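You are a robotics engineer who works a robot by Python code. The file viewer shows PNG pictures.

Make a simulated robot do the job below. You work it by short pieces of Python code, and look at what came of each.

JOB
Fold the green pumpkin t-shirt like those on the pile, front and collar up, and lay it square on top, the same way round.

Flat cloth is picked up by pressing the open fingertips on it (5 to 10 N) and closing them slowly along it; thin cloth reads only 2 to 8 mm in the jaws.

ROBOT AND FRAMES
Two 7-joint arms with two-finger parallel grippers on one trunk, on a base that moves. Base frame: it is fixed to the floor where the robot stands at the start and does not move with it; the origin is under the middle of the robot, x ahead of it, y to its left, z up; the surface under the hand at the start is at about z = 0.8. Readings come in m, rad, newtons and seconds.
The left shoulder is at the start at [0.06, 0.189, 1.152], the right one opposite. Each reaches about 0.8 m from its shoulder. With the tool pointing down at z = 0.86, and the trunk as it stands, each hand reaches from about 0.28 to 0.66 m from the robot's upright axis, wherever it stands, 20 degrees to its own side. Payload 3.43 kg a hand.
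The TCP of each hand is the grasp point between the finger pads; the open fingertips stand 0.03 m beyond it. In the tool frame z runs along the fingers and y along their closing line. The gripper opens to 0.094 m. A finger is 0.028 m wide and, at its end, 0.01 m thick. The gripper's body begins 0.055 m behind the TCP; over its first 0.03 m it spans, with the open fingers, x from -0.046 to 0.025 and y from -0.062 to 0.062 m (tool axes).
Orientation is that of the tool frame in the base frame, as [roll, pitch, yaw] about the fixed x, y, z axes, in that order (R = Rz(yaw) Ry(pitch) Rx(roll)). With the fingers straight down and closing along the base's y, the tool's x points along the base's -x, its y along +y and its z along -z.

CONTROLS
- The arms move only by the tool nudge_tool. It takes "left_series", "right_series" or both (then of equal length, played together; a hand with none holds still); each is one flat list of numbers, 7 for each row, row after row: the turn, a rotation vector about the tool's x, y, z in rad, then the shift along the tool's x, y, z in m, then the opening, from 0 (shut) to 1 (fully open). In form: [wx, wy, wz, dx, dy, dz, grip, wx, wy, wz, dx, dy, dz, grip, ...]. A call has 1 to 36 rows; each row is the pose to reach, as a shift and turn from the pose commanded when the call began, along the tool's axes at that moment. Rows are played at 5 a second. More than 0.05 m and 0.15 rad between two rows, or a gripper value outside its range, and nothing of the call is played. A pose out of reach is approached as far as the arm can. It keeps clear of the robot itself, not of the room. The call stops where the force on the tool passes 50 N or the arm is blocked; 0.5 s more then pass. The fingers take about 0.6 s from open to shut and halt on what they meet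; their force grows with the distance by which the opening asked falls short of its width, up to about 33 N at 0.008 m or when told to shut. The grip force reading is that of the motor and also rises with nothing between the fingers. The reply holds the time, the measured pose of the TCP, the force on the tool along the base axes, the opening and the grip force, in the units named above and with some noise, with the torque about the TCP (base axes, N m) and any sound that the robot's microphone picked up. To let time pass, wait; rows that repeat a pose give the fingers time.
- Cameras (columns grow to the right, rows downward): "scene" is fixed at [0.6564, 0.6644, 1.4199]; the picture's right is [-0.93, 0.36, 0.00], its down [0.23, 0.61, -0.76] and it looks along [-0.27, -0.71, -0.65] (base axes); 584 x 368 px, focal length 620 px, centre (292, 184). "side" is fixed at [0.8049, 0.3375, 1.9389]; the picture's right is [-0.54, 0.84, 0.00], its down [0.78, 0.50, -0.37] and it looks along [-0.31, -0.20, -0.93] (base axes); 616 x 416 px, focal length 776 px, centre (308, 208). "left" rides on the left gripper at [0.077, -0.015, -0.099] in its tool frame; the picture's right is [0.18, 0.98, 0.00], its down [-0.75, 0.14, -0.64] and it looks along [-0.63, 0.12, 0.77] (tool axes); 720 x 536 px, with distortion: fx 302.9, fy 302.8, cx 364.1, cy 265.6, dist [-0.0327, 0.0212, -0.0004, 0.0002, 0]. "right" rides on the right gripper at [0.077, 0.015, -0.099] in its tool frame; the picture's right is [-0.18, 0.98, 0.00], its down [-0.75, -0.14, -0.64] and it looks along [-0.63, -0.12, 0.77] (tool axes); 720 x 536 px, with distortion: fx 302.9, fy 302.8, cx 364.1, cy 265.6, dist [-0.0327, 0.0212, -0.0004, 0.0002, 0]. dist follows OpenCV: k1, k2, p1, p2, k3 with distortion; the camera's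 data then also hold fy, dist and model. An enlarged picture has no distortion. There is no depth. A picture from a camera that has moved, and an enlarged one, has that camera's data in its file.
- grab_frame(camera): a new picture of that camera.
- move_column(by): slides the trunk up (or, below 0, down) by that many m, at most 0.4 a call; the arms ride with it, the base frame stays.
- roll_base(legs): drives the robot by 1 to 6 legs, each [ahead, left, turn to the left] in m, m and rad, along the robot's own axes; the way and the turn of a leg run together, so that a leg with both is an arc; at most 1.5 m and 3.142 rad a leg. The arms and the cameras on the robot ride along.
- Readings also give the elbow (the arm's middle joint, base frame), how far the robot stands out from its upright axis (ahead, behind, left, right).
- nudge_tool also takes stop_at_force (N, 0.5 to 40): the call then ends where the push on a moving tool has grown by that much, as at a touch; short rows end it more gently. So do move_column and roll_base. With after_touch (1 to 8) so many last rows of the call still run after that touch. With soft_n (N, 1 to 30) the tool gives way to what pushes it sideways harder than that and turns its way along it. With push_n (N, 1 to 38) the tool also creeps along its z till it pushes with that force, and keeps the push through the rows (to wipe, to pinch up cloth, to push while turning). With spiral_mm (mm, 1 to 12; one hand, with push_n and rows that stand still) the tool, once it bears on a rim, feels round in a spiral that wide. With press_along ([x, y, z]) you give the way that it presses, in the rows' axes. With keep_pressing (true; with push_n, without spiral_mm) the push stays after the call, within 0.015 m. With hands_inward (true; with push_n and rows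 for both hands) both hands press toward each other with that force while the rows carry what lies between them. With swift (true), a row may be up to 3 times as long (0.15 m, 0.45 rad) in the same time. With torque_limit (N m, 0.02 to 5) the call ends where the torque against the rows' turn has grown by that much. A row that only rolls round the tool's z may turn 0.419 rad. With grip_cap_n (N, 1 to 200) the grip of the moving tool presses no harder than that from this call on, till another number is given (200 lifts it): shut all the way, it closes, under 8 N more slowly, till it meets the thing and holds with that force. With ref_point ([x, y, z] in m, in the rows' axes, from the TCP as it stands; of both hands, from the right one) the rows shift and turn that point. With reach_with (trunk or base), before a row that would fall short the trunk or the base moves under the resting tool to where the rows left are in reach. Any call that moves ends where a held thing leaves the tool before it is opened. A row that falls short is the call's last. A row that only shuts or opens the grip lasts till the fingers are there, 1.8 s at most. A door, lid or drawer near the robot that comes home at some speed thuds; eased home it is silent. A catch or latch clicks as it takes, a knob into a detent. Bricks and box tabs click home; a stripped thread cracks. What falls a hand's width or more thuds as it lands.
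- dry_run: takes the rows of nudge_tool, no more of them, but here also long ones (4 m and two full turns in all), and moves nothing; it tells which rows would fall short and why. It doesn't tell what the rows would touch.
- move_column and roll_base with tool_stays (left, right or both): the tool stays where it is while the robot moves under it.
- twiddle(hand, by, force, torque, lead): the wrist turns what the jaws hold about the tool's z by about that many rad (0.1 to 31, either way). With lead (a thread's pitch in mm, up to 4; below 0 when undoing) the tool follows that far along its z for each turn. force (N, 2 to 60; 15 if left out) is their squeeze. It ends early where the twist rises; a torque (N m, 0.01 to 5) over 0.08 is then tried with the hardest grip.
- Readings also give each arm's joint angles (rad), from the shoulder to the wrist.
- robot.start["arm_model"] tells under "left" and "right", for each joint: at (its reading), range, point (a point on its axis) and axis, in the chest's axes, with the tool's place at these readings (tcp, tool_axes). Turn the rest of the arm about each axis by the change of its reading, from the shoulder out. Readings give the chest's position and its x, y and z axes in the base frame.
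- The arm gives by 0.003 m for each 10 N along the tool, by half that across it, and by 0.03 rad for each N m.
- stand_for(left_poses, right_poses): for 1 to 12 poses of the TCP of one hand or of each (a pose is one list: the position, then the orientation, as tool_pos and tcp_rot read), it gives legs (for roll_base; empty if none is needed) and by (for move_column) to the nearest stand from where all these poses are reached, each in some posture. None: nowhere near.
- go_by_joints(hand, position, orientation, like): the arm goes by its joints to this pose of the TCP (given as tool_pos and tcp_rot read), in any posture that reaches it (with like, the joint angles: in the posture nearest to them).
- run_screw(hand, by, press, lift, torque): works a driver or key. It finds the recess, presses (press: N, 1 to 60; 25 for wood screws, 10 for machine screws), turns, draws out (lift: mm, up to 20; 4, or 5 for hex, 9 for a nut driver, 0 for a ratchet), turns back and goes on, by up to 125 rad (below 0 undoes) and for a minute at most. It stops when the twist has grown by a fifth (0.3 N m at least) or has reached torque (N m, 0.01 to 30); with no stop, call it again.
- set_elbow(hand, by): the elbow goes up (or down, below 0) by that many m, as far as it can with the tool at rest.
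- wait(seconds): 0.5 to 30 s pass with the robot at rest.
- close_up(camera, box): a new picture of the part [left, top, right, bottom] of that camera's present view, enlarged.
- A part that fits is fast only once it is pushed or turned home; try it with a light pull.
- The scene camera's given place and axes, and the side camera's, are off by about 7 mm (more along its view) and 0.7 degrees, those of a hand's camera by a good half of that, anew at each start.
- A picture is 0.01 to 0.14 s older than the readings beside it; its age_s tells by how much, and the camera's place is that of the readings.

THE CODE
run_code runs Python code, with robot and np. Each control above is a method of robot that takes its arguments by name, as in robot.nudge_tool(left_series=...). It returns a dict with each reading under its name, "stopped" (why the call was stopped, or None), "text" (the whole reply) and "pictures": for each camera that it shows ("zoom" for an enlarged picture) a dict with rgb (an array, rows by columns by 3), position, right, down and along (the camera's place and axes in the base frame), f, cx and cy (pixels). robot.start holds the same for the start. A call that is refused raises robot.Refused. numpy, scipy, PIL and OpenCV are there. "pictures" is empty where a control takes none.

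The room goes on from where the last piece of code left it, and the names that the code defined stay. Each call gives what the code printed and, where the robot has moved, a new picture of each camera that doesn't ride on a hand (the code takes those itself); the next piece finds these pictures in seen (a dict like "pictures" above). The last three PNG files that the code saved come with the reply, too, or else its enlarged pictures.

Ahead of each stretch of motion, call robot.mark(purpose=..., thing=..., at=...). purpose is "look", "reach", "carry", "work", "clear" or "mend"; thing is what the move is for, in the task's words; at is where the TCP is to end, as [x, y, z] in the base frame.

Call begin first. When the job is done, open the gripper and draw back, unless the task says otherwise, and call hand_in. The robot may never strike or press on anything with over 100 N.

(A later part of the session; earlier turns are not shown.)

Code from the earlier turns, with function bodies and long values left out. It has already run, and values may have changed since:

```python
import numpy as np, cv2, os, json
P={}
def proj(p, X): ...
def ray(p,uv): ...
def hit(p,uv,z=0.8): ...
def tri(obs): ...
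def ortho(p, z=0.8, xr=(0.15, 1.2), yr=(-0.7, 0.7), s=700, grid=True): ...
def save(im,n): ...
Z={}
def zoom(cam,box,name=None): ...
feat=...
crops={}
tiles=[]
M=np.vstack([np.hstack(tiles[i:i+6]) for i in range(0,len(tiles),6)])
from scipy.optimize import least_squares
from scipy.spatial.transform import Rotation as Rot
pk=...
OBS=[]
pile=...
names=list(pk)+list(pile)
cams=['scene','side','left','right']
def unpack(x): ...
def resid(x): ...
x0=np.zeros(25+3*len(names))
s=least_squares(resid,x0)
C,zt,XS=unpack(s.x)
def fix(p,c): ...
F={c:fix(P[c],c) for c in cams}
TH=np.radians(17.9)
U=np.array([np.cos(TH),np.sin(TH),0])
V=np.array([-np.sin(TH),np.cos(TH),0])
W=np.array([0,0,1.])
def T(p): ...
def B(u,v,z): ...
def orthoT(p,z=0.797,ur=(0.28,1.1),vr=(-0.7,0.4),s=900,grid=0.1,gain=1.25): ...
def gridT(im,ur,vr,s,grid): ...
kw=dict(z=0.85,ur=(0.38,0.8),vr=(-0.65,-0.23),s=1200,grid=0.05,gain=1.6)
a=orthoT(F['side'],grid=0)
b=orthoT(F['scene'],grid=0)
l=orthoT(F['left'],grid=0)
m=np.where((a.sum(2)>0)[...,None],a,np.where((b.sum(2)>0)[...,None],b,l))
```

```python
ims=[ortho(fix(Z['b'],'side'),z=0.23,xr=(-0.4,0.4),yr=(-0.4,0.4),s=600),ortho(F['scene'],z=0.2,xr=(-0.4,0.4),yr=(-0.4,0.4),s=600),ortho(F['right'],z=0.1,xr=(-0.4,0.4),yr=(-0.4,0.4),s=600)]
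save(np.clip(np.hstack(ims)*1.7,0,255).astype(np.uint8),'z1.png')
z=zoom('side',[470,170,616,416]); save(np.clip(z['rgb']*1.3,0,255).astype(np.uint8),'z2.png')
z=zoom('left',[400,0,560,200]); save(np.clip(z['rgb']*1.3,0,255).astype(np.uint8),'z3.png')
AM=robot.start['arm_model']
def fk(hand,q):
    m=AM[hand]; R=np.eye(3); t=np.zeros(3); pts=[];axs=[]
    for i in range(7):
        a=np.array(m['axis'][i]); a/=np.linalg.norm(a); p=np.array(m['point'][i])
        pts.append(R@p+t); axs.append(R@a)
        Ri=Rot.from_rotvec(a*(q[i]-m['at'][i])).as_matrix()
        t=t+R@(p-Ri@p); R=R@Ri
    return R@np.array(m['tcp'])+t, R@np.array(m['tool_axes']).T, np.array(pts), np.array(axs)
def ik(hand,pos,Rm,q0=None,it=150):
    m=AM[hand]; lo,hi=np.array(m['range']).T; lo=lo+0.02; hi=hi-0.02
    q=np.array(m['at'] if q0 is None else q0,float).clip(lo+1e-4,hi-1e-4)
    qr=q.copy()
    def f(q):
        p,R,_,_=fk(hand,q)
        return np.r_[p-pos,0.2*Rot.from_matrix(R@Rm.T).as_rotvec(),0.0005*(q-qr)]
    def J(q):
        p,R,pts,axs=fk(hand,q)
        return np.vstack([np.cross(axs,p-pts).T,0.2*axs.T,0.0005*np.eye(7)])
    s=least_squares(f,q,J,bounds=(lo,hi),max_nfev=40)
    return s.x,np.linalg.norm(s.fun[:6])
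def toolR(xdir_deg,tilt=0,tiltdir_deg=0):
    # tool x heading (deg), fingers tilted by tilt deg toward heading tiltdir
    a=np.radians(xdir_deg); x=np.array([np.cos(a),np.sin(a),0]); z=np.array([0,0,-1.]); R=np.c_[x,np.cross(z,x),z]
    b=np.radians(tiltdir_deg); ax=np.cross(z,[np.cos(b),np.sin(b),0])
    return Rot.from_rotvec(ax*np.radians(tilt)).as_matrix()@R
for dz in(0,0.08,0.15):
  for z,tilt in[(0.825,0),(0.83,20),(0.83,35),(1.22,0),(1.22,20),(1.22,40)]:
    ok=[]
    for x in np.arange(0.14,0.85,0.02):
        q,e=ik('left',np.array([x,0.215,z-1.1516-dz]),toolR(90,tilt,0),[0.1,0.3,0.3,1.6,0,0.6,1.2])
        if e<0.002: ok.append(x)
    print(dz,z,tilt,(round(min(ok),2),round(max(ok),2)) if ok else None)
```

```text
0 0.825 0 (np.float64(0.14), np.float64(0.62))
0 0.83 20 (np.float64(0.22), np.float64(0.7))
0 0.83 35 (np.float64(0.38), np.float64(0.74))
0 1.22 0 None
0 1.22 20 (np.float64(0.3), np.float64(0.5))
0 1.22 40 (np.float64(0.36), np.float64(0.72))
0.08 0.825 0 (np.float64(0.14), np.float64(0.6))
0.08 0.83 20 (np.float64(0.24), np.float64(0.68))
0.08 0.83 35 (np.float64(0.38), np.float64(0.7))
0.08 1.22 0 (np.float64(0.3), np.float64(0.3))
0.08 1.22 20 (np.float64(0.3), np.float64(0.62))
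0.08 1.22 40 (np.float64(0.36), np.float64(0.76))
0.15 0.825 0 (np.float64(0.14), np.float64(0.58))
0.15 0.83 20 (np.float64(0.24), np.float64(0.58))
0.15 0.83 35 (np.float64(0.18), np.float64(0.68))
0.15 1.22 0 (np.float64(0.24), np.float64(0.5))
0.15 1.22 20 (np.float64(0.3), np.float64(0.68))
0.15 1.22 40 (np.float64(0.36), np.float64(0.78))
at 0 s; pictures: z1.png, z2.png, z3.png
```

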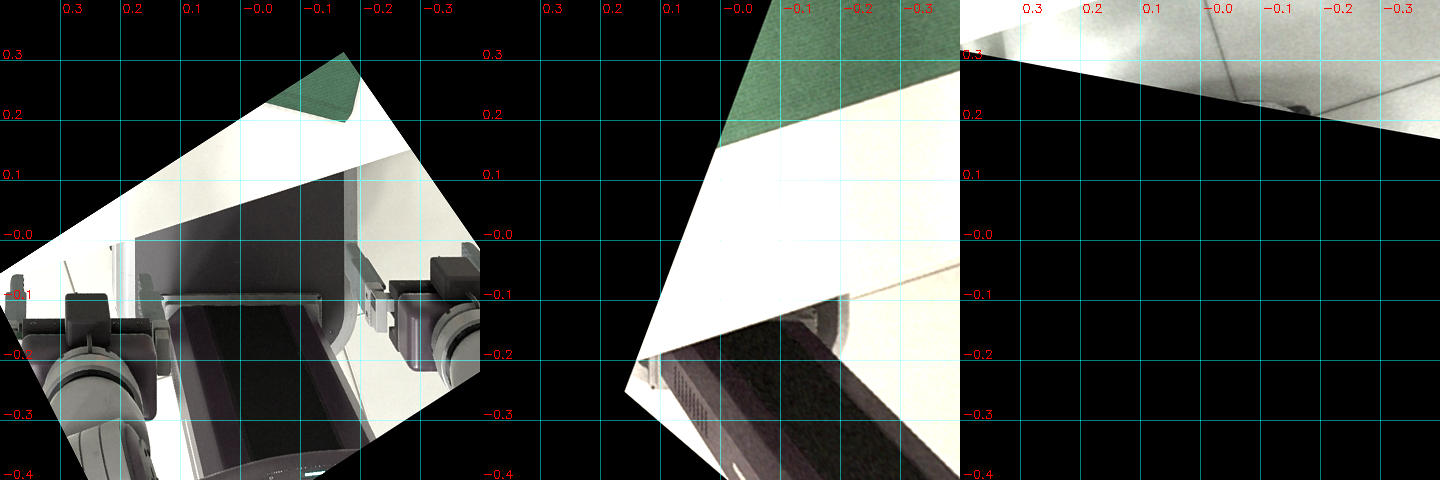

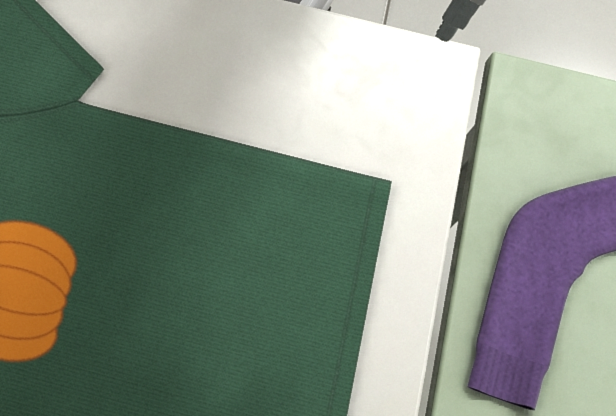

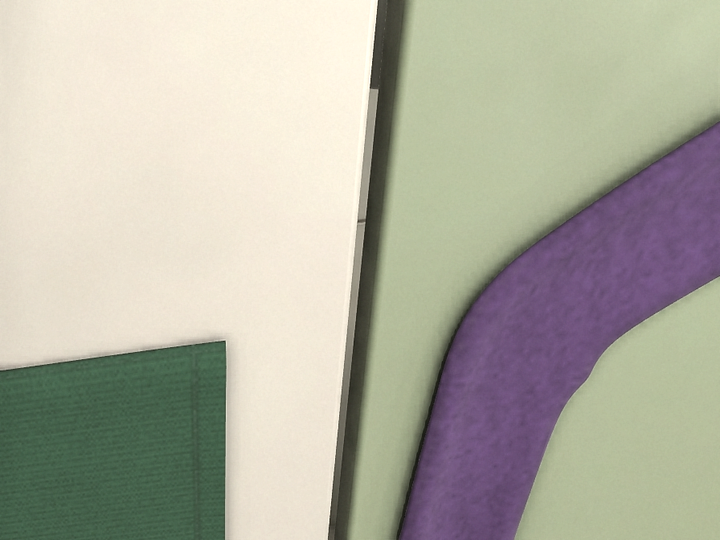

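```python
LOG=[]
def brief(r):
    global last
    last=r; LOG.append(r)
    print('stopped:',r.get('stopped'),'t',r.get('time_s'))
    for h in('left','right'):
        if h+'_tool_pos' in r:
            print(h,'T',T(r[h+'_tool_pos']).round(4),'rot',r[h+'_tcp_rot'],'F',r[h+'_contact_force'],'open',r[h+'_opening'],'gf',r[h+'_grasp_force'],'q',r.get(h+'_joint angles'))
    if 'robot x, y, heading' in r:
        x,y,hd=r['robot x, y, heading']; print('base T',T([x,y,0])[:2].round(4),'hd',round(np.degrees(hd-TH),2),'chest z',r['chest position'][2])
last=robot.start
def leg_to(u,v,hd_deg):
    x,y,h=last['robot x, y, heading']; d=B(u,v,0)[:2]-[x,y]; th=TH+np.radians(hd_deg)-h
    a=-(h+th/2); Rm=np.array([[np.cos(a),-np.sin(a)],[np.sin(a),np.cos(a)]])
    return [float(k) for k in(*(Rm@d/np.sinc(th/2/np.pi)),th)]
lg=leg_to(0.18,-0.01,0); print(lg)
robot.mark(purpose='reach',thing='green pumpkin t-shirt',at=[float(k) for k in B(0.76,0.232,0.825)])
r=robot.roll_base(legs=[lg]); brief(r); print(r['text'])
for c in('left','right'):
    p=robot.grab_frame(camera=c)['pictures'][c]; P[c+'1']=p; save(p['rgb'],c+'.png')
```

```text
[0.18001913650621185, 0.017182521182835496, 0.313413936106985]
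stopped: None t 2.0
left T [0.5434 0.2847 1.116 ] rot [-3.14, -0.012, -2.839] F [-0.1, -0.2, 0.0] open 0.0941 gf 0.0 q [0.351, 0.038, 0.225, 1.941, -0.003, 0.946, -0.351]
right T [ 0.5321 -0.0182  1.0397] rot [-3.137, 0.0, -2.84] F [0.1, -0.1, 0.0] open 0.0941 gf 0.1 q [-0.571, 0.197, 0.325, 1.906, -0.007, 0.714, 0.579]
base T [ 0.1812 -0.0125] hd -0.37 chest z 1.1514
time_s: 2.0
left_tool_pos: [0.4296, 0.4379, 1.116]
left_tcp_rot: [-3.14, -0.012, -2.839]
left_contact_force: [-0.1, -0.2, 0.0]
left_wrist_torque: [0.02, -0.02, 0.0]
left_opening: 0.0941
left_grasp_force: 0.0
left_joint angles: [0.351, 0.038, 0.225, 1.941, -0.003, 0.946, -0.351]
left_elbow: [0.2411, 0.2911, 1.455]
right_tool_pos: [0.5119, 0.1462, 1.0397]
right_tcp_rot: [-3.137, 0.0, -2.84]
right_contact_force: [0.1, -0.1, 0.0]
right_wrist_torque: [0.03, 0.01, 0.01]
right_opening: 0.0941
right_grasp_force: 0.1
right_joint angles: [-0.571, 0.197, 0.325, 1.906, -0.007, 0.714, 0.579]
right_elbow: [0.379, -0.01, 1.428]
trunk travel left (down, up): [-0.724, 0.266]
robot x, y, heading: [0.1763, 0.0438, 0.306]
stands out: [0.41, 0.26, 0.36, 0.28]
chest position: [0.1775, 0.0456, 1.1514]
chest axes: [[0.954, 0.2999, -0.0021], [-0.2999, 0.954, -0.001], [0.0017, 0.0016, 1.0]]
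at 2 s; pictures: scene, side, left.png, right.png
```

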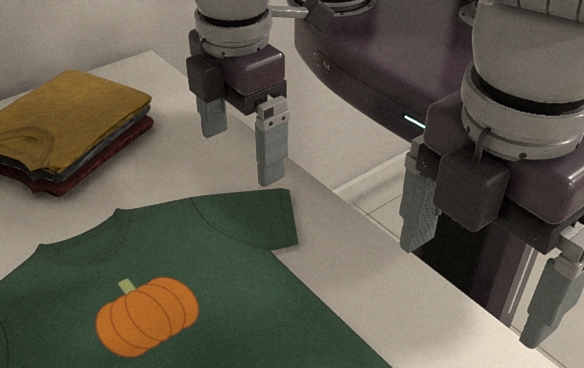

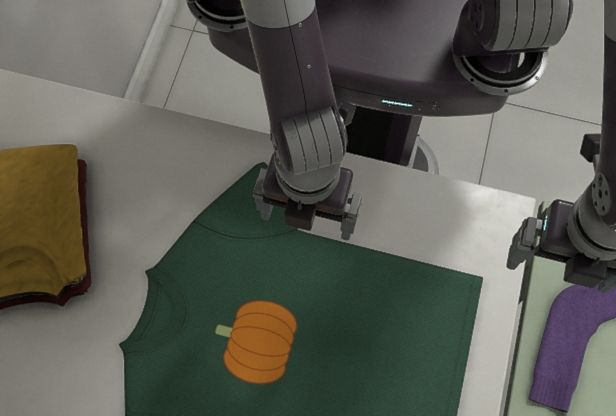

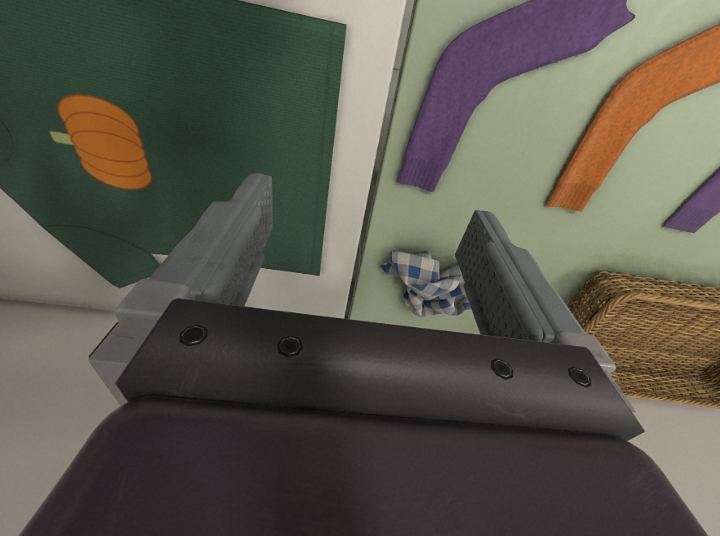

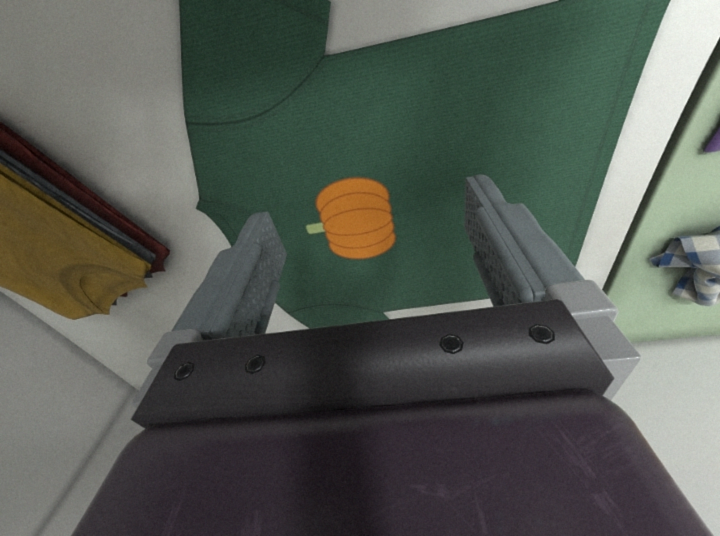

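```python
from scipy.spatial.transform import Slerp
from scipy.interpolate import PchipInterpolator
def fixh(p,c):
    # hand camera correction, carried in the camera's own axes
    p0=P[c]; A0=np.c_[p0['right'],p0['down'],p0['along']]; A=np.c_[p['right'],p['down'],p['along']]
    M=A@A0.T; q=dict(p); R=Rot.from_rotvec(M@C[c][1]); q['position']=p['position']+M@C[c][0]
    for k in('right','down','along'): q[k]=R.apply(p[k])
    return q
def cam(c,box=None):
    p=robot.grab_frame(camera=c)['pictures'][c] if box is None else zoom(c,box)
    return fix(p,c) if c in('scene','side') else fixh(p,c)
save(orthoT(fixh(P['left1'],'left'),ur=(0.4,1.05),vr=(-0.6,0.4)),'z1.png')
save(orthoT(fixh(P['right1'],'right'),ur=(0.4,1.05),vr=(-0.6,0.4)),'z2.png')
RT=np.c_[U,V,W]
def TR(xdir,tilt=0,tiltdir=0): return RT@toolR(xdir,tilt,tiltdir)
def meas(h,r=None):
    r=r or last
    return np.array(r[h+'_tool_pos']),Rot.from_euler('xyz',r[h+'_tcp_rot']).as_matrix(),r[h+'_opening']/0.094
CMD={}
def sync(grip=True):
    for h in('left','right'):
        p,R,g=meas(h); CMD[h]=(p,R,min(g,1) if grip or h not in CMD else CMD[h][2])
sync()
def rows_from(h,poses,start=None):
    p0,R0,_=start or CMD[h]; out=[]
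    for p,R,g in poses:
        out+=list(Rot.from_matrix(R0.T@R).as_rotvec())+list(R0.T@(p-p0))+[float(np.clip(g,0,1))]
    return [float(x) for x in out]
def path(h,wps,n,ts=None,ease=True):
    # smooth path from the commanded pose through waypoints (pos,R,grip)
    wps=[CMD[h]]+list(wps); Ps=np.array([w[0] for w in wps])
    if ts is None:
        d=np.linalg.norm(np.diff(Ps,axis=0),axis=1)+1e-4; ts=np.r_[0,np.cumsum(d)/d.sum()]
    else: ts=np.r_[0,ts]
    s=np.arange(1,n+1)/n
    if ease: s=0.55*s+0.45*(0.5-0.5*np.cos(np.pi*s))
    s=np.clip(s,0,ts[-1])
    pp=PchipInterpolator(ts,Ps)(s); Rs=Slerp(ts,Rot.from_matrix([w[1] for w in wps]))(s).as_matrix(); g=np.interp(s,ts,[w[2] for w in wps])
    return list(zip(pp,Rs,g))
def steps(h,poses):
    a=[CMD[h]]+poses
    return round(max(np.linalg.norm(a[i+1][0]-a[i][0]) for i in range(len(poses))),3),round(max(Rot.from_matrix(a[i][1].T@a[i+1][1]).magnitude() for i in range(len(poses))),3)
def dry(L=None,R=None):
    kw={}
    if L: kw['left_series']=rows_from('left',L)
    if R: kw['right_series']=rows_from('right',R)
    r=robot.dry_run(**kw); print(r['text']); return r
def go(L=None,R=None,**kw):
    if L: kw['left_series']=rows_from('left',L)
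    if R: kw['right_series']=rows_from('right',R)
    r=robot.nudge_tool(**kw); brief(r)
    for h,S in(('left',L),('right',R)):
        if S:
            p,Rm,g=meas(h)
            if r.get('stopped') or 'push_n' in kw or np.linalg.norm(p-S[-1][0])>0.006: CMD[h]=(p,Rm if r.get('stopped') else S[-1][1],S[-1][2])
            else: CMD[h]=S[-1]
            print(h,'off target',(T(p)-T(S[-1][0])).round(4),'rot',np.degrees(Rot.from_matrix(Rm@S[-1][1].T).as_rotvec()@RT).round(2))
    return r
def mark(purpose,at,thing='green pumpkin t-shirt'): robot.mark(purpose=purpose,thing=thing,at=[float(k) for k in at])
vL,vR=0.232,-0.195
def seq(v,xd):
    return [(B(0.76,v,0.85),TR(xd),.55),(B(0.76,v,0.825),TR(xd),.55),(B(0.77,v,0.95),TR(xd,12),0),(B(0.80,v,1.1),TR(xd,28),0),(B(0.84,v,1.23),TR(xd,40),0),(B(0.7,v,1.12),TR(xd,35),0),(B(0.55,v,0.96),TR(xd,25),0),(B(0.47,v,0.87),TR(xd,15),0),(B(0.43,v,0.835),TR(xd,10),0),(B(0.42,v,0.835),TR(xd,0),0)]
r=dry(seq(vL,90),seq(vR,-90)); print(r.keys())
```

```text
left hand would fall short: row 7, 8, 9 (row 7: joint 2, 7 at its end (1 is at the shoulder); short by 0.024 m and 0.0 rad; another posture of the arm reaches the last pose; with reach_with the robot looks for a place from which the rows are in reach)
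right hand would fall short: row 7, 8, 9 (row 7: joint 2 at its end (1 is at the shoulder); short by 0.032 m and 0.017 rad; another posture of the arm reaches the last pose; with reach_with the robot looks for a place from which the rows are in reach)
dict_keys(['stopped', 'text', 'left hand would fall short', 'right hand would fall short', 'pictures'])
at 2 s; pictures: scene, side, z1.png, z2.png
```

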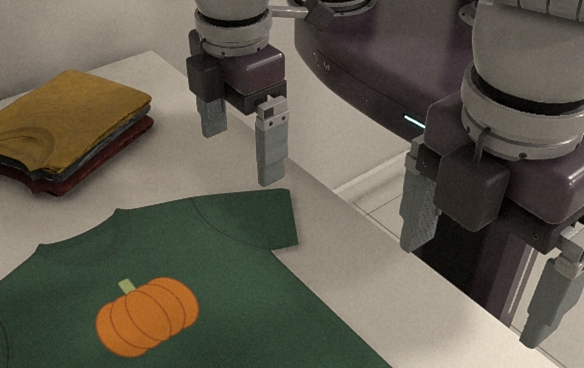

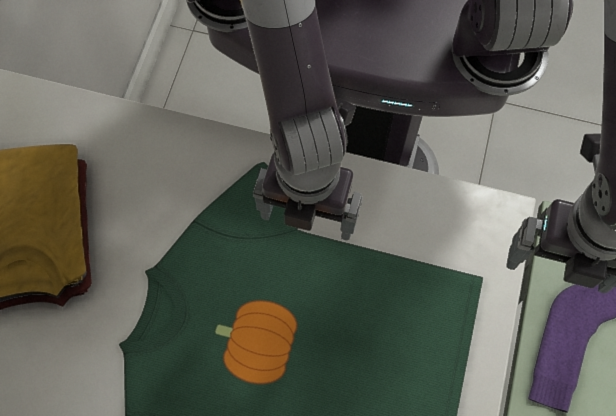

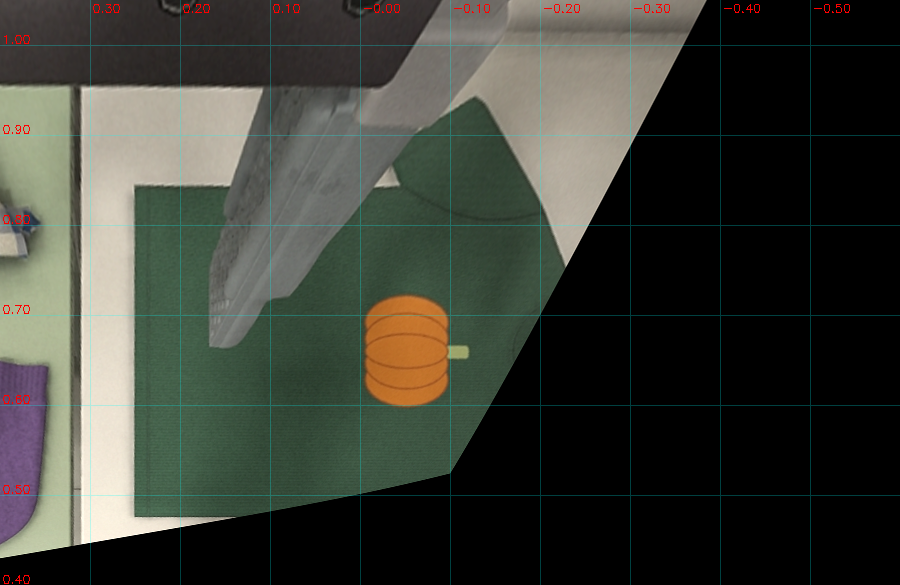

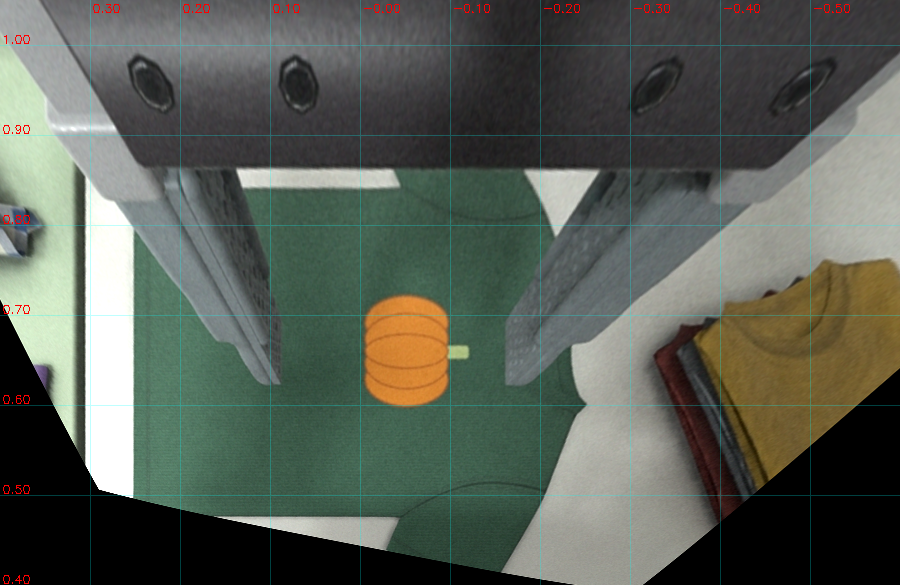

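```python
for ue,t1,t2 in[(0.46,10,0),(0.44,5,0),(0.42,0,0),(0.48,15,10),(0.50,20,20)]:
    def seq(v,xd):
        return [(B(0.758,v,0.85),TR(xd),.55),(B(0.758,v,0.825),TR(xd),.55),(B(0.77,v,0.95),TR(xd,12),0),(B(0.80,v,1.1),TR(xd,28),0),(B(0.87,v,1.23),TR(xd,42),0),(B(0.7,v,1.10),TR(xd,30),0),(B(ue+.13,v,0.95),TR(xd,t1+10),0),(B(ue+.04,v,0.865),TR(xd,t1),0),(B(ue,v,0.835),TR(xd,t2),0)]
    print('---',ue,t1,t2); r=dry(seq(vL,90),seq(vR,-90))
```

```text
--- 0.46 10 0
every row is in reach
--- 0.44 5 0
every row is in reach
--- 0.42 0 0
every row is in reach
--- 0.48 15 10
every row is in reach
--- 0.5 20 20
left hand would fall short: row 8, 9 (row 8: joint 2, 7 at its end (1 is at the shoulder); short by 0.043 m and 0.052 rad; another posture of the arm reaches the last pose; with reach_with the robot looks for a place from which the rows are in reach)
right hand would fall short: row 8, 9 (row 8: joint 2 at its end (1 is at the shoulder); short by 0.07 m and 0.105 rad; another posture of the arm reaches the last pose; with reach_with the robot looks for a place from which the rows are in reach)
at 2 s; pictures: scene, side
```

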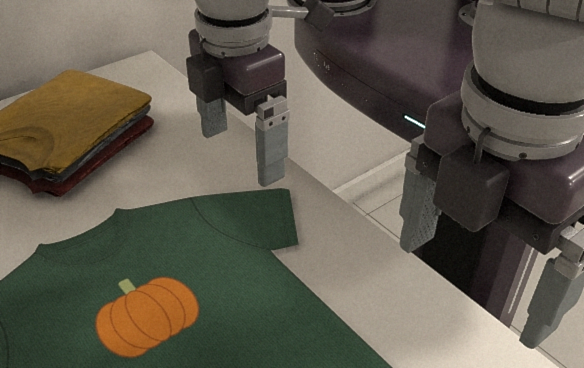

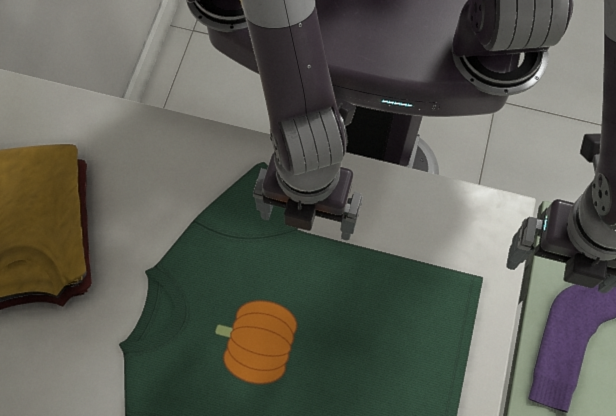

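```python
uF=0.757; g0=0.6
L=path('left',[(B(0.72,0.24,0.92),TR(98),0.65),(B(uF,vL,0.842),TR(90),g0)],15,ts=[0.7,1])
R=path('right',[(B(0.72,-0.17,0.91),TR(-98),0.65),(B(uF,vR,0.842),TR(-90),g0)],15,ts=[0.7,1])
print(steps('left',L),steps('right',R))
if max(steps('left',L)[1],steps('right',R)[1])>0.148:
    L=path('left',[(B(0.72,0.24,0.92),TR(102),0.65),(B(uF,vL,0.842),TR(90),g0)],18,ts=[0.75,1])
    R=path('right',[(B(0.72,-0.17,0.91),TR(-102),0.65),(B(uF,vR,0.842),TR(-90),g0)],18,ts=[0.75,1])
    print(steps('left',L),steps('right',R))
mark('reach',B(uF,vL,0.827))
r=go(L,R)
pl=cam('left'); pr=cam('right'); save(np.hstack([pl['rgb'],pr['rgb']]),'z1.png')
```

```text
(np.float64(0.031), 0.17) (np.float64(0.032), 0.172)
(np.float64(0.025), 0.125) (np.float64(0.025), 0.127)
stopped: None t 6.7
left T [0.7551 0.2313 0.8439] rot [-3.138, 0.0, 1.882] F [0.5, 0.1, 0.0] open 0.0569 gf 0.1 q [0.115, 1.114, 0.22, 1.061, 0.0, 0.749, -1.679]
right T [ 0.7555 -0.1963  0.8436] rot [3.14, -0.003, -1.258] F [0.0, 0.0, 0.2] open 0.0569 gf 0.1 q [-0.019, 1.114, 0.223, 1.058, -0.003, 0.747, -1.557]
base T [ 0.1811 -0.0126] hd -0.37 chest z 1.1516
left off target [-0.0019 -0.0007  0.0019] rot [ 0.    0.21 -0.07]
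right off target [-0.0015 -0.0013  0.0016] rot [-0.17  0.09  0.02]
at 7 s; pictures: scene, side, z1.png
```

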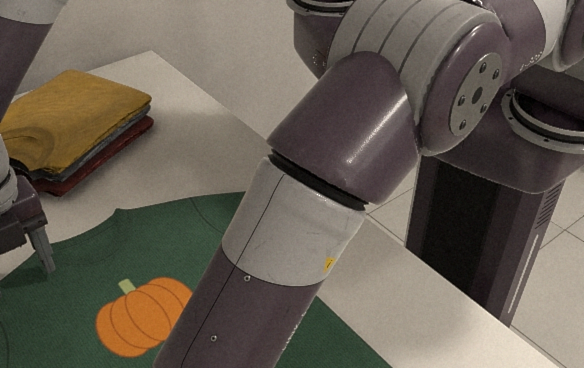

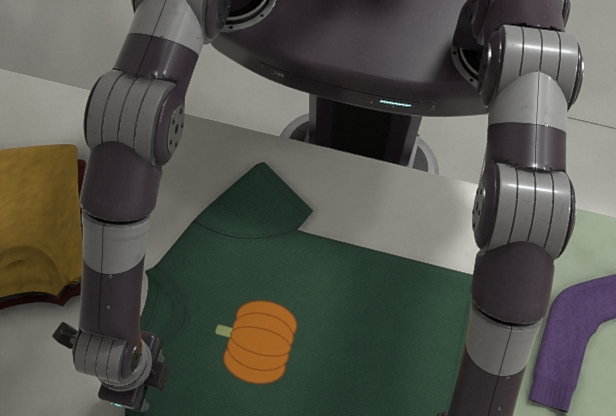

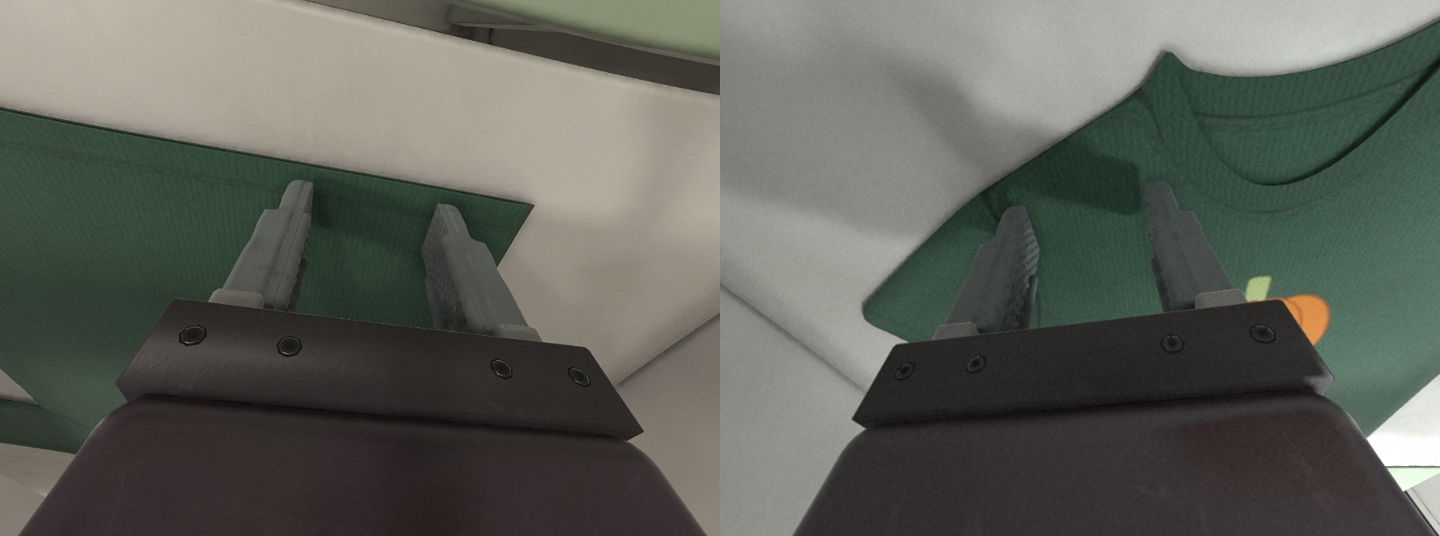

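```python
def local(p,h,z=0.797,half=0.13,s=2600,c=None):
    pos,Rm,g=meas(h); c=T(pos) if c is None else c; ur=(c[0]-half,c[0]+half); vr=(c[1]-half,c[1]+half)
    im=orthoT(p,z,ur,vr,s,0.05,1.5); o=g*0.094/2
    for sg in(-1,1):
        q=[T(pos+Rm@np.array([a,sg*b,0.03])) for a,b in[(-.014,o),(.014,o),(.014,o+.01),(-.014,o+.01)]]
        cv2.polylines(im,[np.array([[(vr[1]-k[1])*s,(ur[1]-k[0])*s] for k in q],np.int32)],True,(255,0,255),1)
    return im[:int(2*half*s)-2,:int(2*half*s)-2]
save(np.hstack([local(pl,'left'),local(pr,'right')]),'z1.png')
```

```text
at 7 s; pictures: z1.png
```

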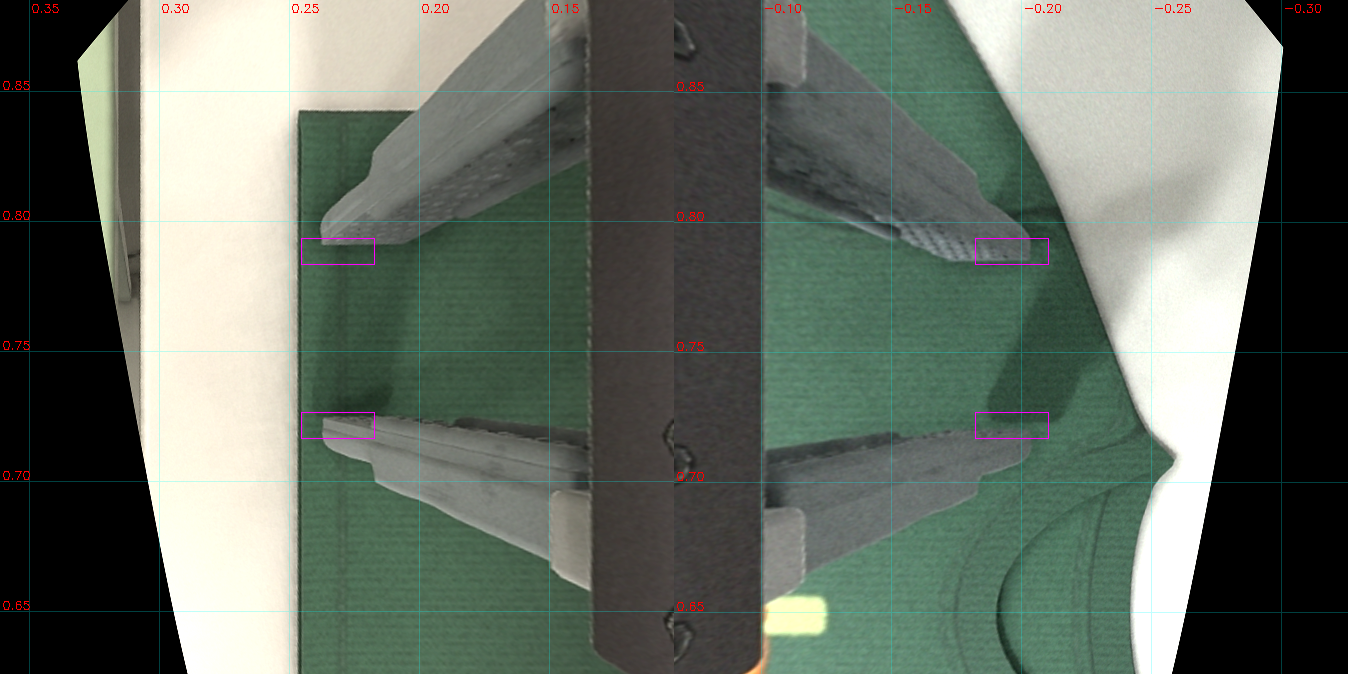

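```python
L=path('left',[(B(0.757,vL,0.833),TR(90),g0)],2,ease=False)
R=path('right',[(B(0.7535,-0.198,0.833),TR(-90),g0)],2,ease=False)
r=go(L,R)
r=go([CMD['left']]*3,[CMD['right']]*3,push_n=7); print(r['text'])
pl=cam('left'); pr=cam('right'); save(np.hstack([pl['rgb'],pr['rgb']]),'z1.png')
```

```text
stopped: None t 7.8
left T [0.7549 0.2309 0.8349] rot [3.14, -0.002, 1.881] F [0.1, 0.0, 0.1] open 0.0559 gf 0.1 q [0.113, 1.129, 0.225, 1.052, -0.002, 0.73, -1.677]
right T [ 0.7518 -0.1987  0.8346] rot [3.14, -0.002, -1.258] F [0.1, 0.0, 0.2] open 0.0569 gf 0.0 q [-0.014, 1.121, 0.234, 1.063, -0.003, 0.724, -1.56]
base T [ 0.1811 -0.0126] hd -0.37 chest z 1.1516
left off target [-0.0021 -0.0011  0.0019] rot [ 0.11 -0.09 -0.13]
right off target [-0.0017 -0.0007  0.0016] rot [-0.11  0.09  0.02]
stopped: None t 9.0
left T [0.7555 0.2313 0.8314] rot [3.14, -0.002, 1.881] F [0.6, -0.2, 5.9] open 0.0559 gf 0.1 q [0.115, 1.148, 0.222, 1.037, -0.002, 0.733, -1.677]
right T [ 0.752  -0.1992  0.8293] rot [-3.142, 0.002, -1.258] F [-0.6, 0.0, 6.2] open 0.0559 gf 0.0 q [-0.012, 1.14, 0.232, 1.049, 0.003, 0.719, -1.569]
base T [ 0.1811 -0.0126] hd -0.48 chest z 1.1515
left off target [-0.0015 -0.0007 -0.0016] rot [ 0.11 -0.09 -0.13]
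right off target [-0.0015 -0.0012 -0.0037] rot [0.11 0.02 0.02]
time_s: 9.0
left_tool_pos: [0.6478, 0.4523, 0.8314]
left_tcp_rot: [3.14, -0.002, 1.881]
left_contact_force: [0.6, -0.2, 5.9]
left_mean force: [0.34, -0.05, 3.78]
left_wrist_torque: [-0.02, 0.13, 0.0]
left_opening: 0.0559
left_grasp_force: 0.1
left_joint angles: [0.115, 1.148, 0.222, 1.037, -0.002, 0.733, -1.677]
left_elbow: [0.4569, 0.3669, 1.2149]
right_tool_pos: [0.7768, 0.0416, 0.8293]
right_tcp_rot: [-3.142, 0.002, -1.258]
right_contact_force: [-0.6, 0.0, 6.2]
right_mean force: [-0.14, 0.22, 3.03]
right_wrist_torque: [0.01, 0.05, 0.0]
right_opening: 0.0559
right_grasp_force: 0.0
right_joint angles: [-0.012, 1.14, 0.232, 1.049, 0.003, 0.719, -1.569]
right_elbow: [0.5809, -0.0231, 1.216]
left joints allow a turn about the tool's z of: [1.222, -4.538]
right joints allow a turn about the tool's z of: [4.538, -1.396]
trunk travel left (down, up): [-0.724, 0.266]
robot x, y, heading: [0.1762, 0.0437, 0.304]
stands out: [0.62, 0.26, 0.35, 0.28]
chest position: [0.1774, 0.0443, 1.1515]
chest axes: [[0.954, 0.2999, -0.0016], [-0.2999, 0.954, -0.0001], [0.0015, 0.0006, 1.0]]
at 9 s; pictures: scene, side, z1.png
```

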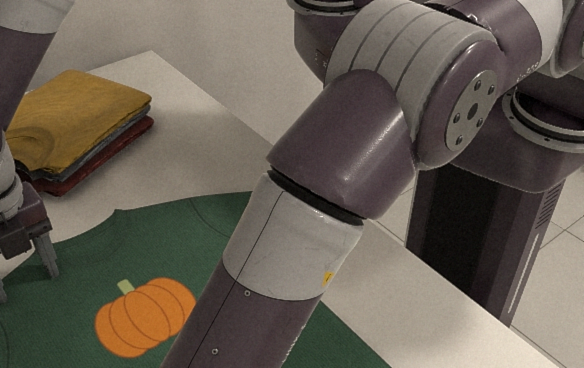

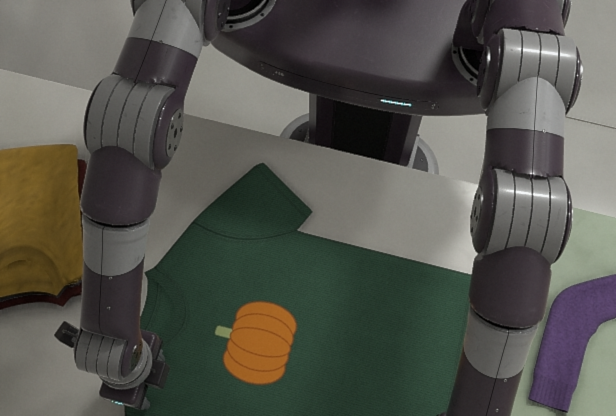

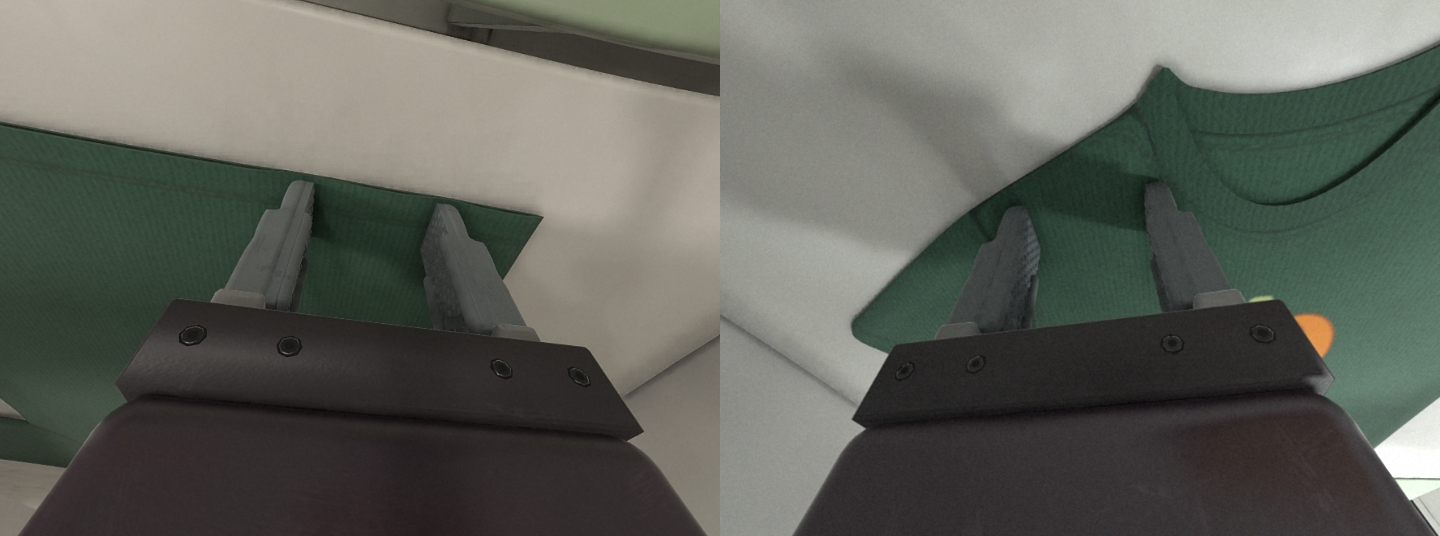

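```python
def closing(h,n=9,extra=1):
    p,Rm,g=CMD[h]; return [(p,Rm,x) for x in list(np.linspace(g,0,n+1)[1:])+[0]*extra]
r=go(closing('left'),closing('right'),push_n=7)
def hands(box=None):
    global pl,pr
    pl=cam('left',box); pr=cam('right',box); save(np.clip(np.hstack([pl['rgb'],pr['rgb']])*1.25,0,255).astype(np.uint8),'z1.png' if box is None else 'z2.png')
hands([240,110,500,300]); hands()
```

```text
stopped: None t 17.6
left T [0.7554 0.2311 0.8312] rot [3.135, -0.001, 1.883] F [-0.7, -0.8, 8.4] open 0.0075 gf 5.6 q [0.113, 1.145, 0.225, 1.038, -0.003, 0.724, -1.676]
right T [ 0.7524 -0.1989  0.8293] rot [-3.136, 0.002, -1.258] F [-1.0, 0.1, 7.1] open 0.0068 gf 4.3 q [-0.012, 1.14, 0.234, 1.047, 0.002, 0.716, -1.569]
base T [ 0.1811 -0.0126] hd -0.48 chest z 1.1515
left off target [-0.0001 -0.0002 -0.0002] rot [ 0.06 -0.38 -0.01]
right off target [0.0004 0.0003 0.    ] rot [ 0.11 -0.32  0.02]
at 18 s; pictures: scene, side, z2.png, z1.png
```

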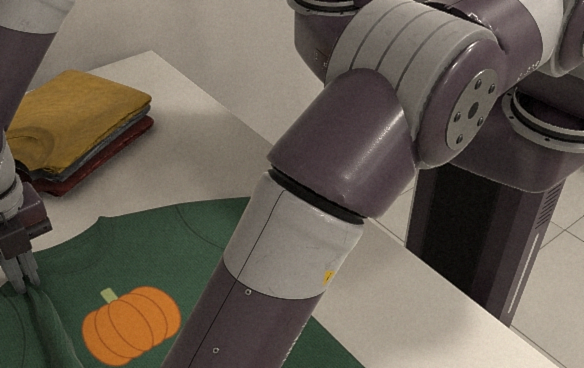

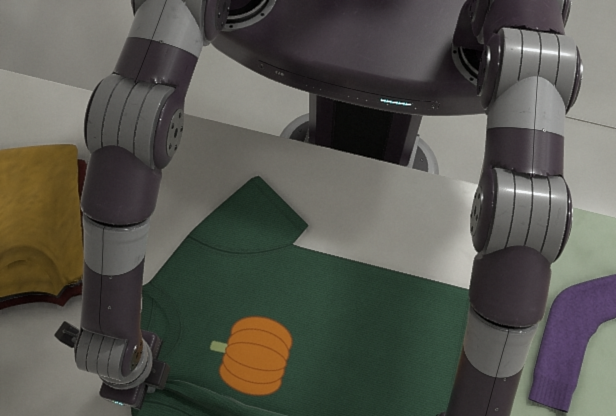

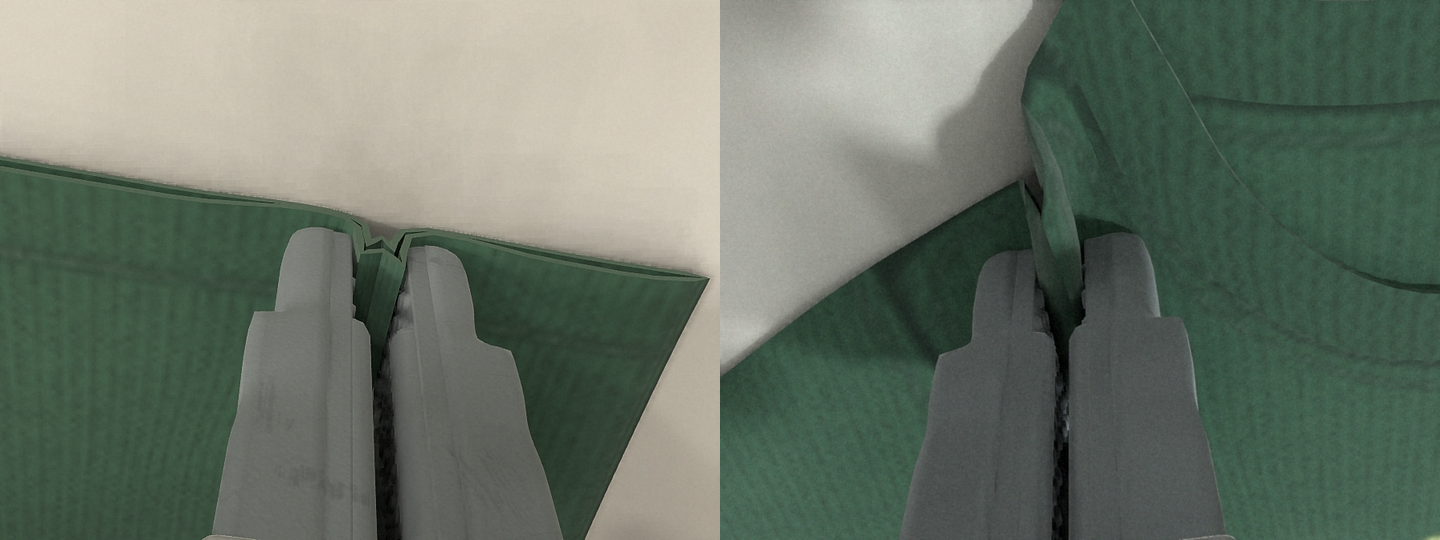

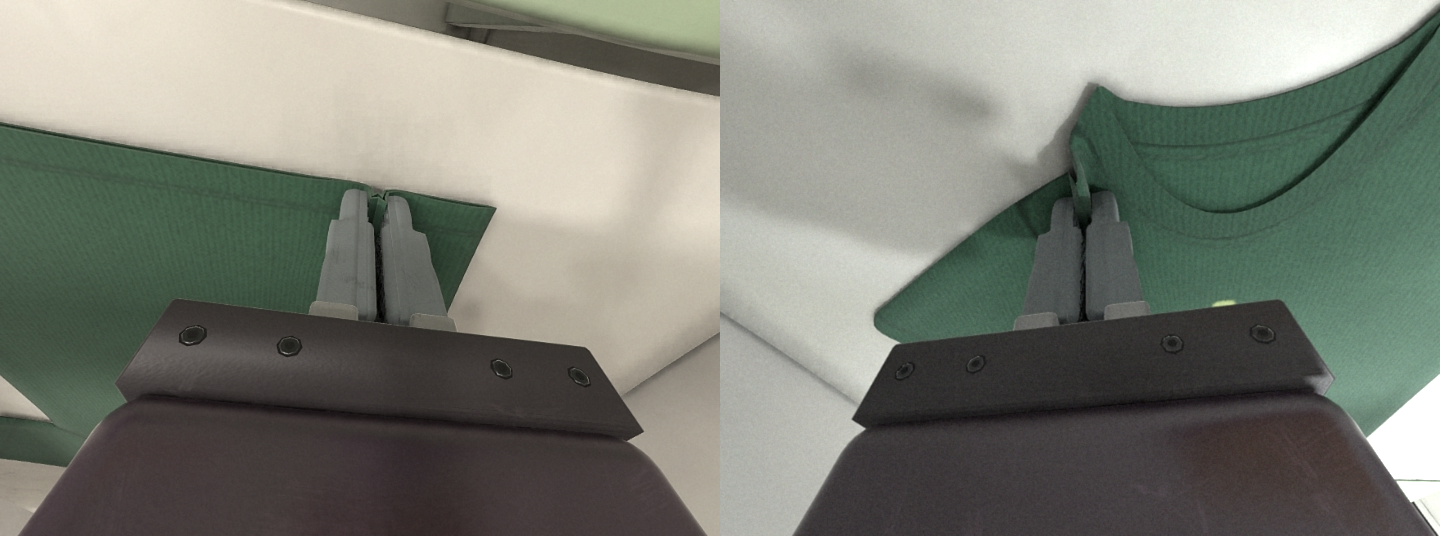

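```python
vL,vR=0.2325,-0.2
mark('work',B(0.85,vL,1.23))
L=path('left',[(B(0.757,vL,0.86),TR(90,1),0),(B(0.765,vL,0.96),TR(90,11),0)],8,ts=[0.3,1])
R=path('right',[(B(0.754,vR,0.858),TR(-90,1),0),(B(0.762,vR,0.958),TR(-90,11),0)],8,ts=[0.3,1])
r=go(L,R)
hands([240,110,500,300]); hands()
```

```text
stopped: None t 20.2
left T [0.7651 0.232  0.9565] rot [2.948, -0.003, 1.883] F [0.5, -0.6, -0.3] open 0.0073 gf 5.4 q [0.122, 0.759, 0.271, 1.297, 0.031, 0.621, -1.709]
right T [ 0.7609 -0.1995  0.9549] rot [-2.955, 0.002, -1.257] F [-0.4, 0.3, -0.4] open 0.0044 gf 33.1 q [-0.01, 0.749, 0.278, 1.309, 0.002, 0.616, -1.571]
base T [ 0.1811 -0.0126] hd -0.37 chest z 1.1516
left off target [ 0.0001 -0.0005 -0.0035] rot [ 0.17 -0.09 -0.01]
right off target [-0.0011  0.0005 -0.0031] rot [0.11 0.31 0.08]
at 20 s; pictures: scene, side, z2.png, z1.png
```

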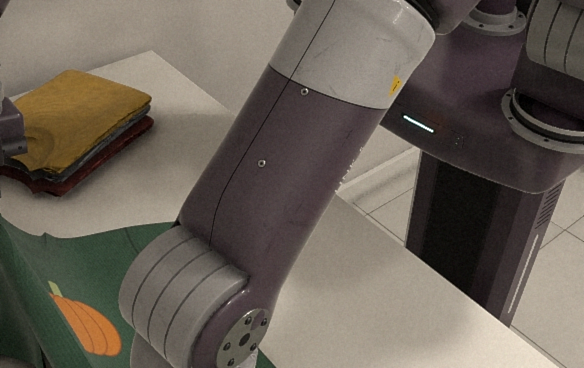

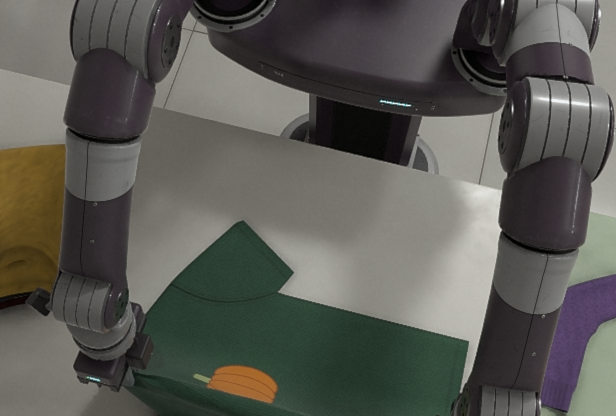

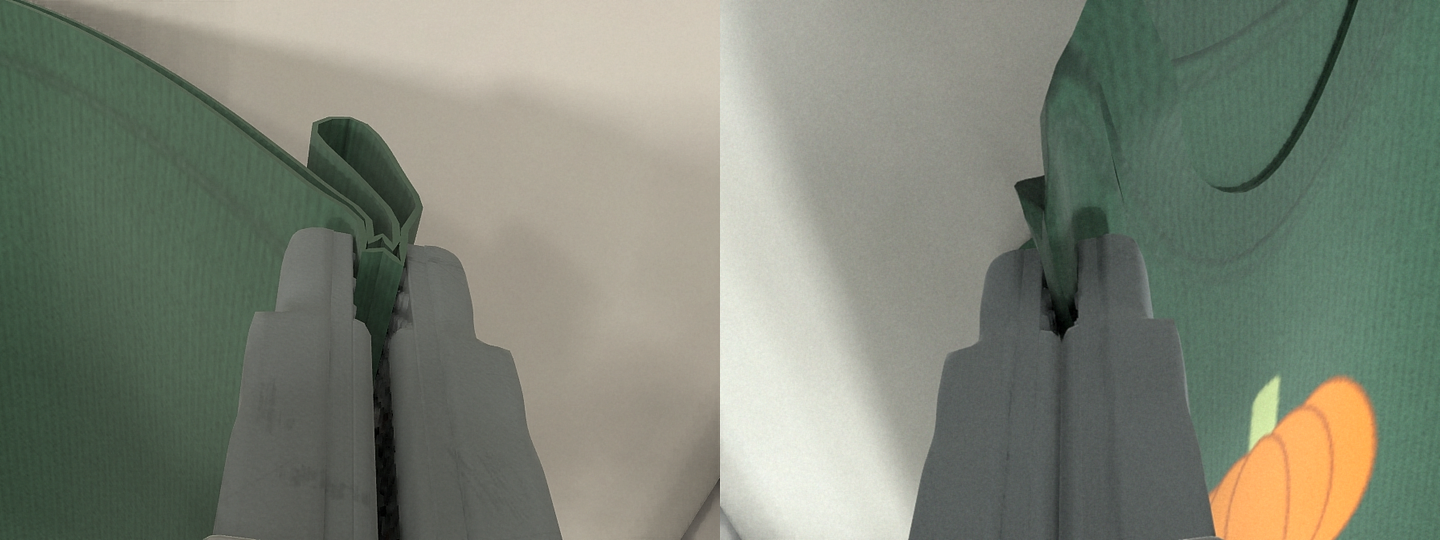

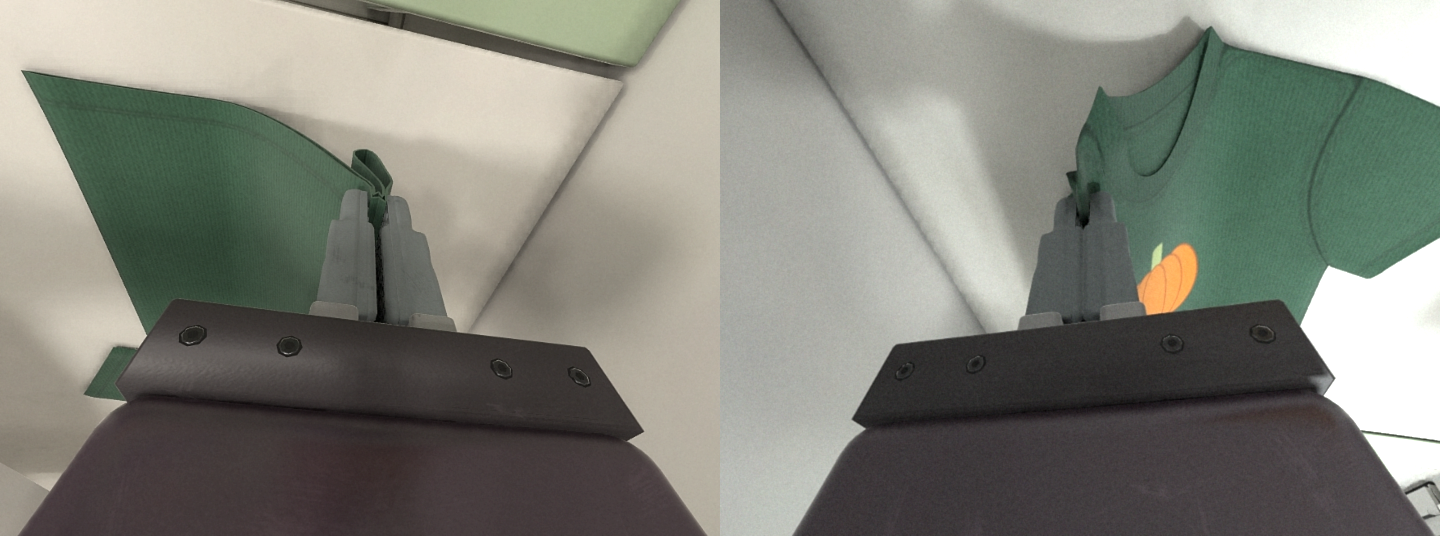

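```python
L=path('left',[(B(0.80,vL,1.10),TR(90,27),0),(B(0.845,vL,1.228),TR(90,38),0)],14)
R=path('right',[(B(0.797,vR,1.098),TR(-90,27),0),(B(0.842,vR,1.226),TR(-90,38),0)],14)
print(steps('left',L)); d=dry(L,R)
if 'every row' in d['text']:
    r=go(L,R)
    hands([200,40,560,310]); hands()
```

```text
(np.float64(0.025), 0.048)
every row is in reach
stopped: None t 23.8
left T [0.845  0.2319 1.2245] rot [2.475, 0.0, 1.881] F [0.3, -0.5, -0.5] open 0.007 gf 4.4 q [0.126, 0.553, 0.066, 1.112, 0.108, 0.749, -1.744]
right T [ 0.8406 -0.1998  1.2225] rot [-2.476, 0.0, -1.258] F [0.0, 0.4, -0.8] open 0.0044 gf 33.5 q [-0.01, 0.531, 0.079, 1.14, -0.002, 0.726, -1.567]
base T [ 0.1811 -0.0126] hd -0.37 chest z 1.1516
left off target [-0.     -0.0006 -0.0035] rot [-0.   -0.19 -0.13]
right off target [-0.0014  0.0002 -0.0035] rot [ 0.   -0.14  0.02]
at 24 s; pictures: scene, side, z2.png, z1.png
```

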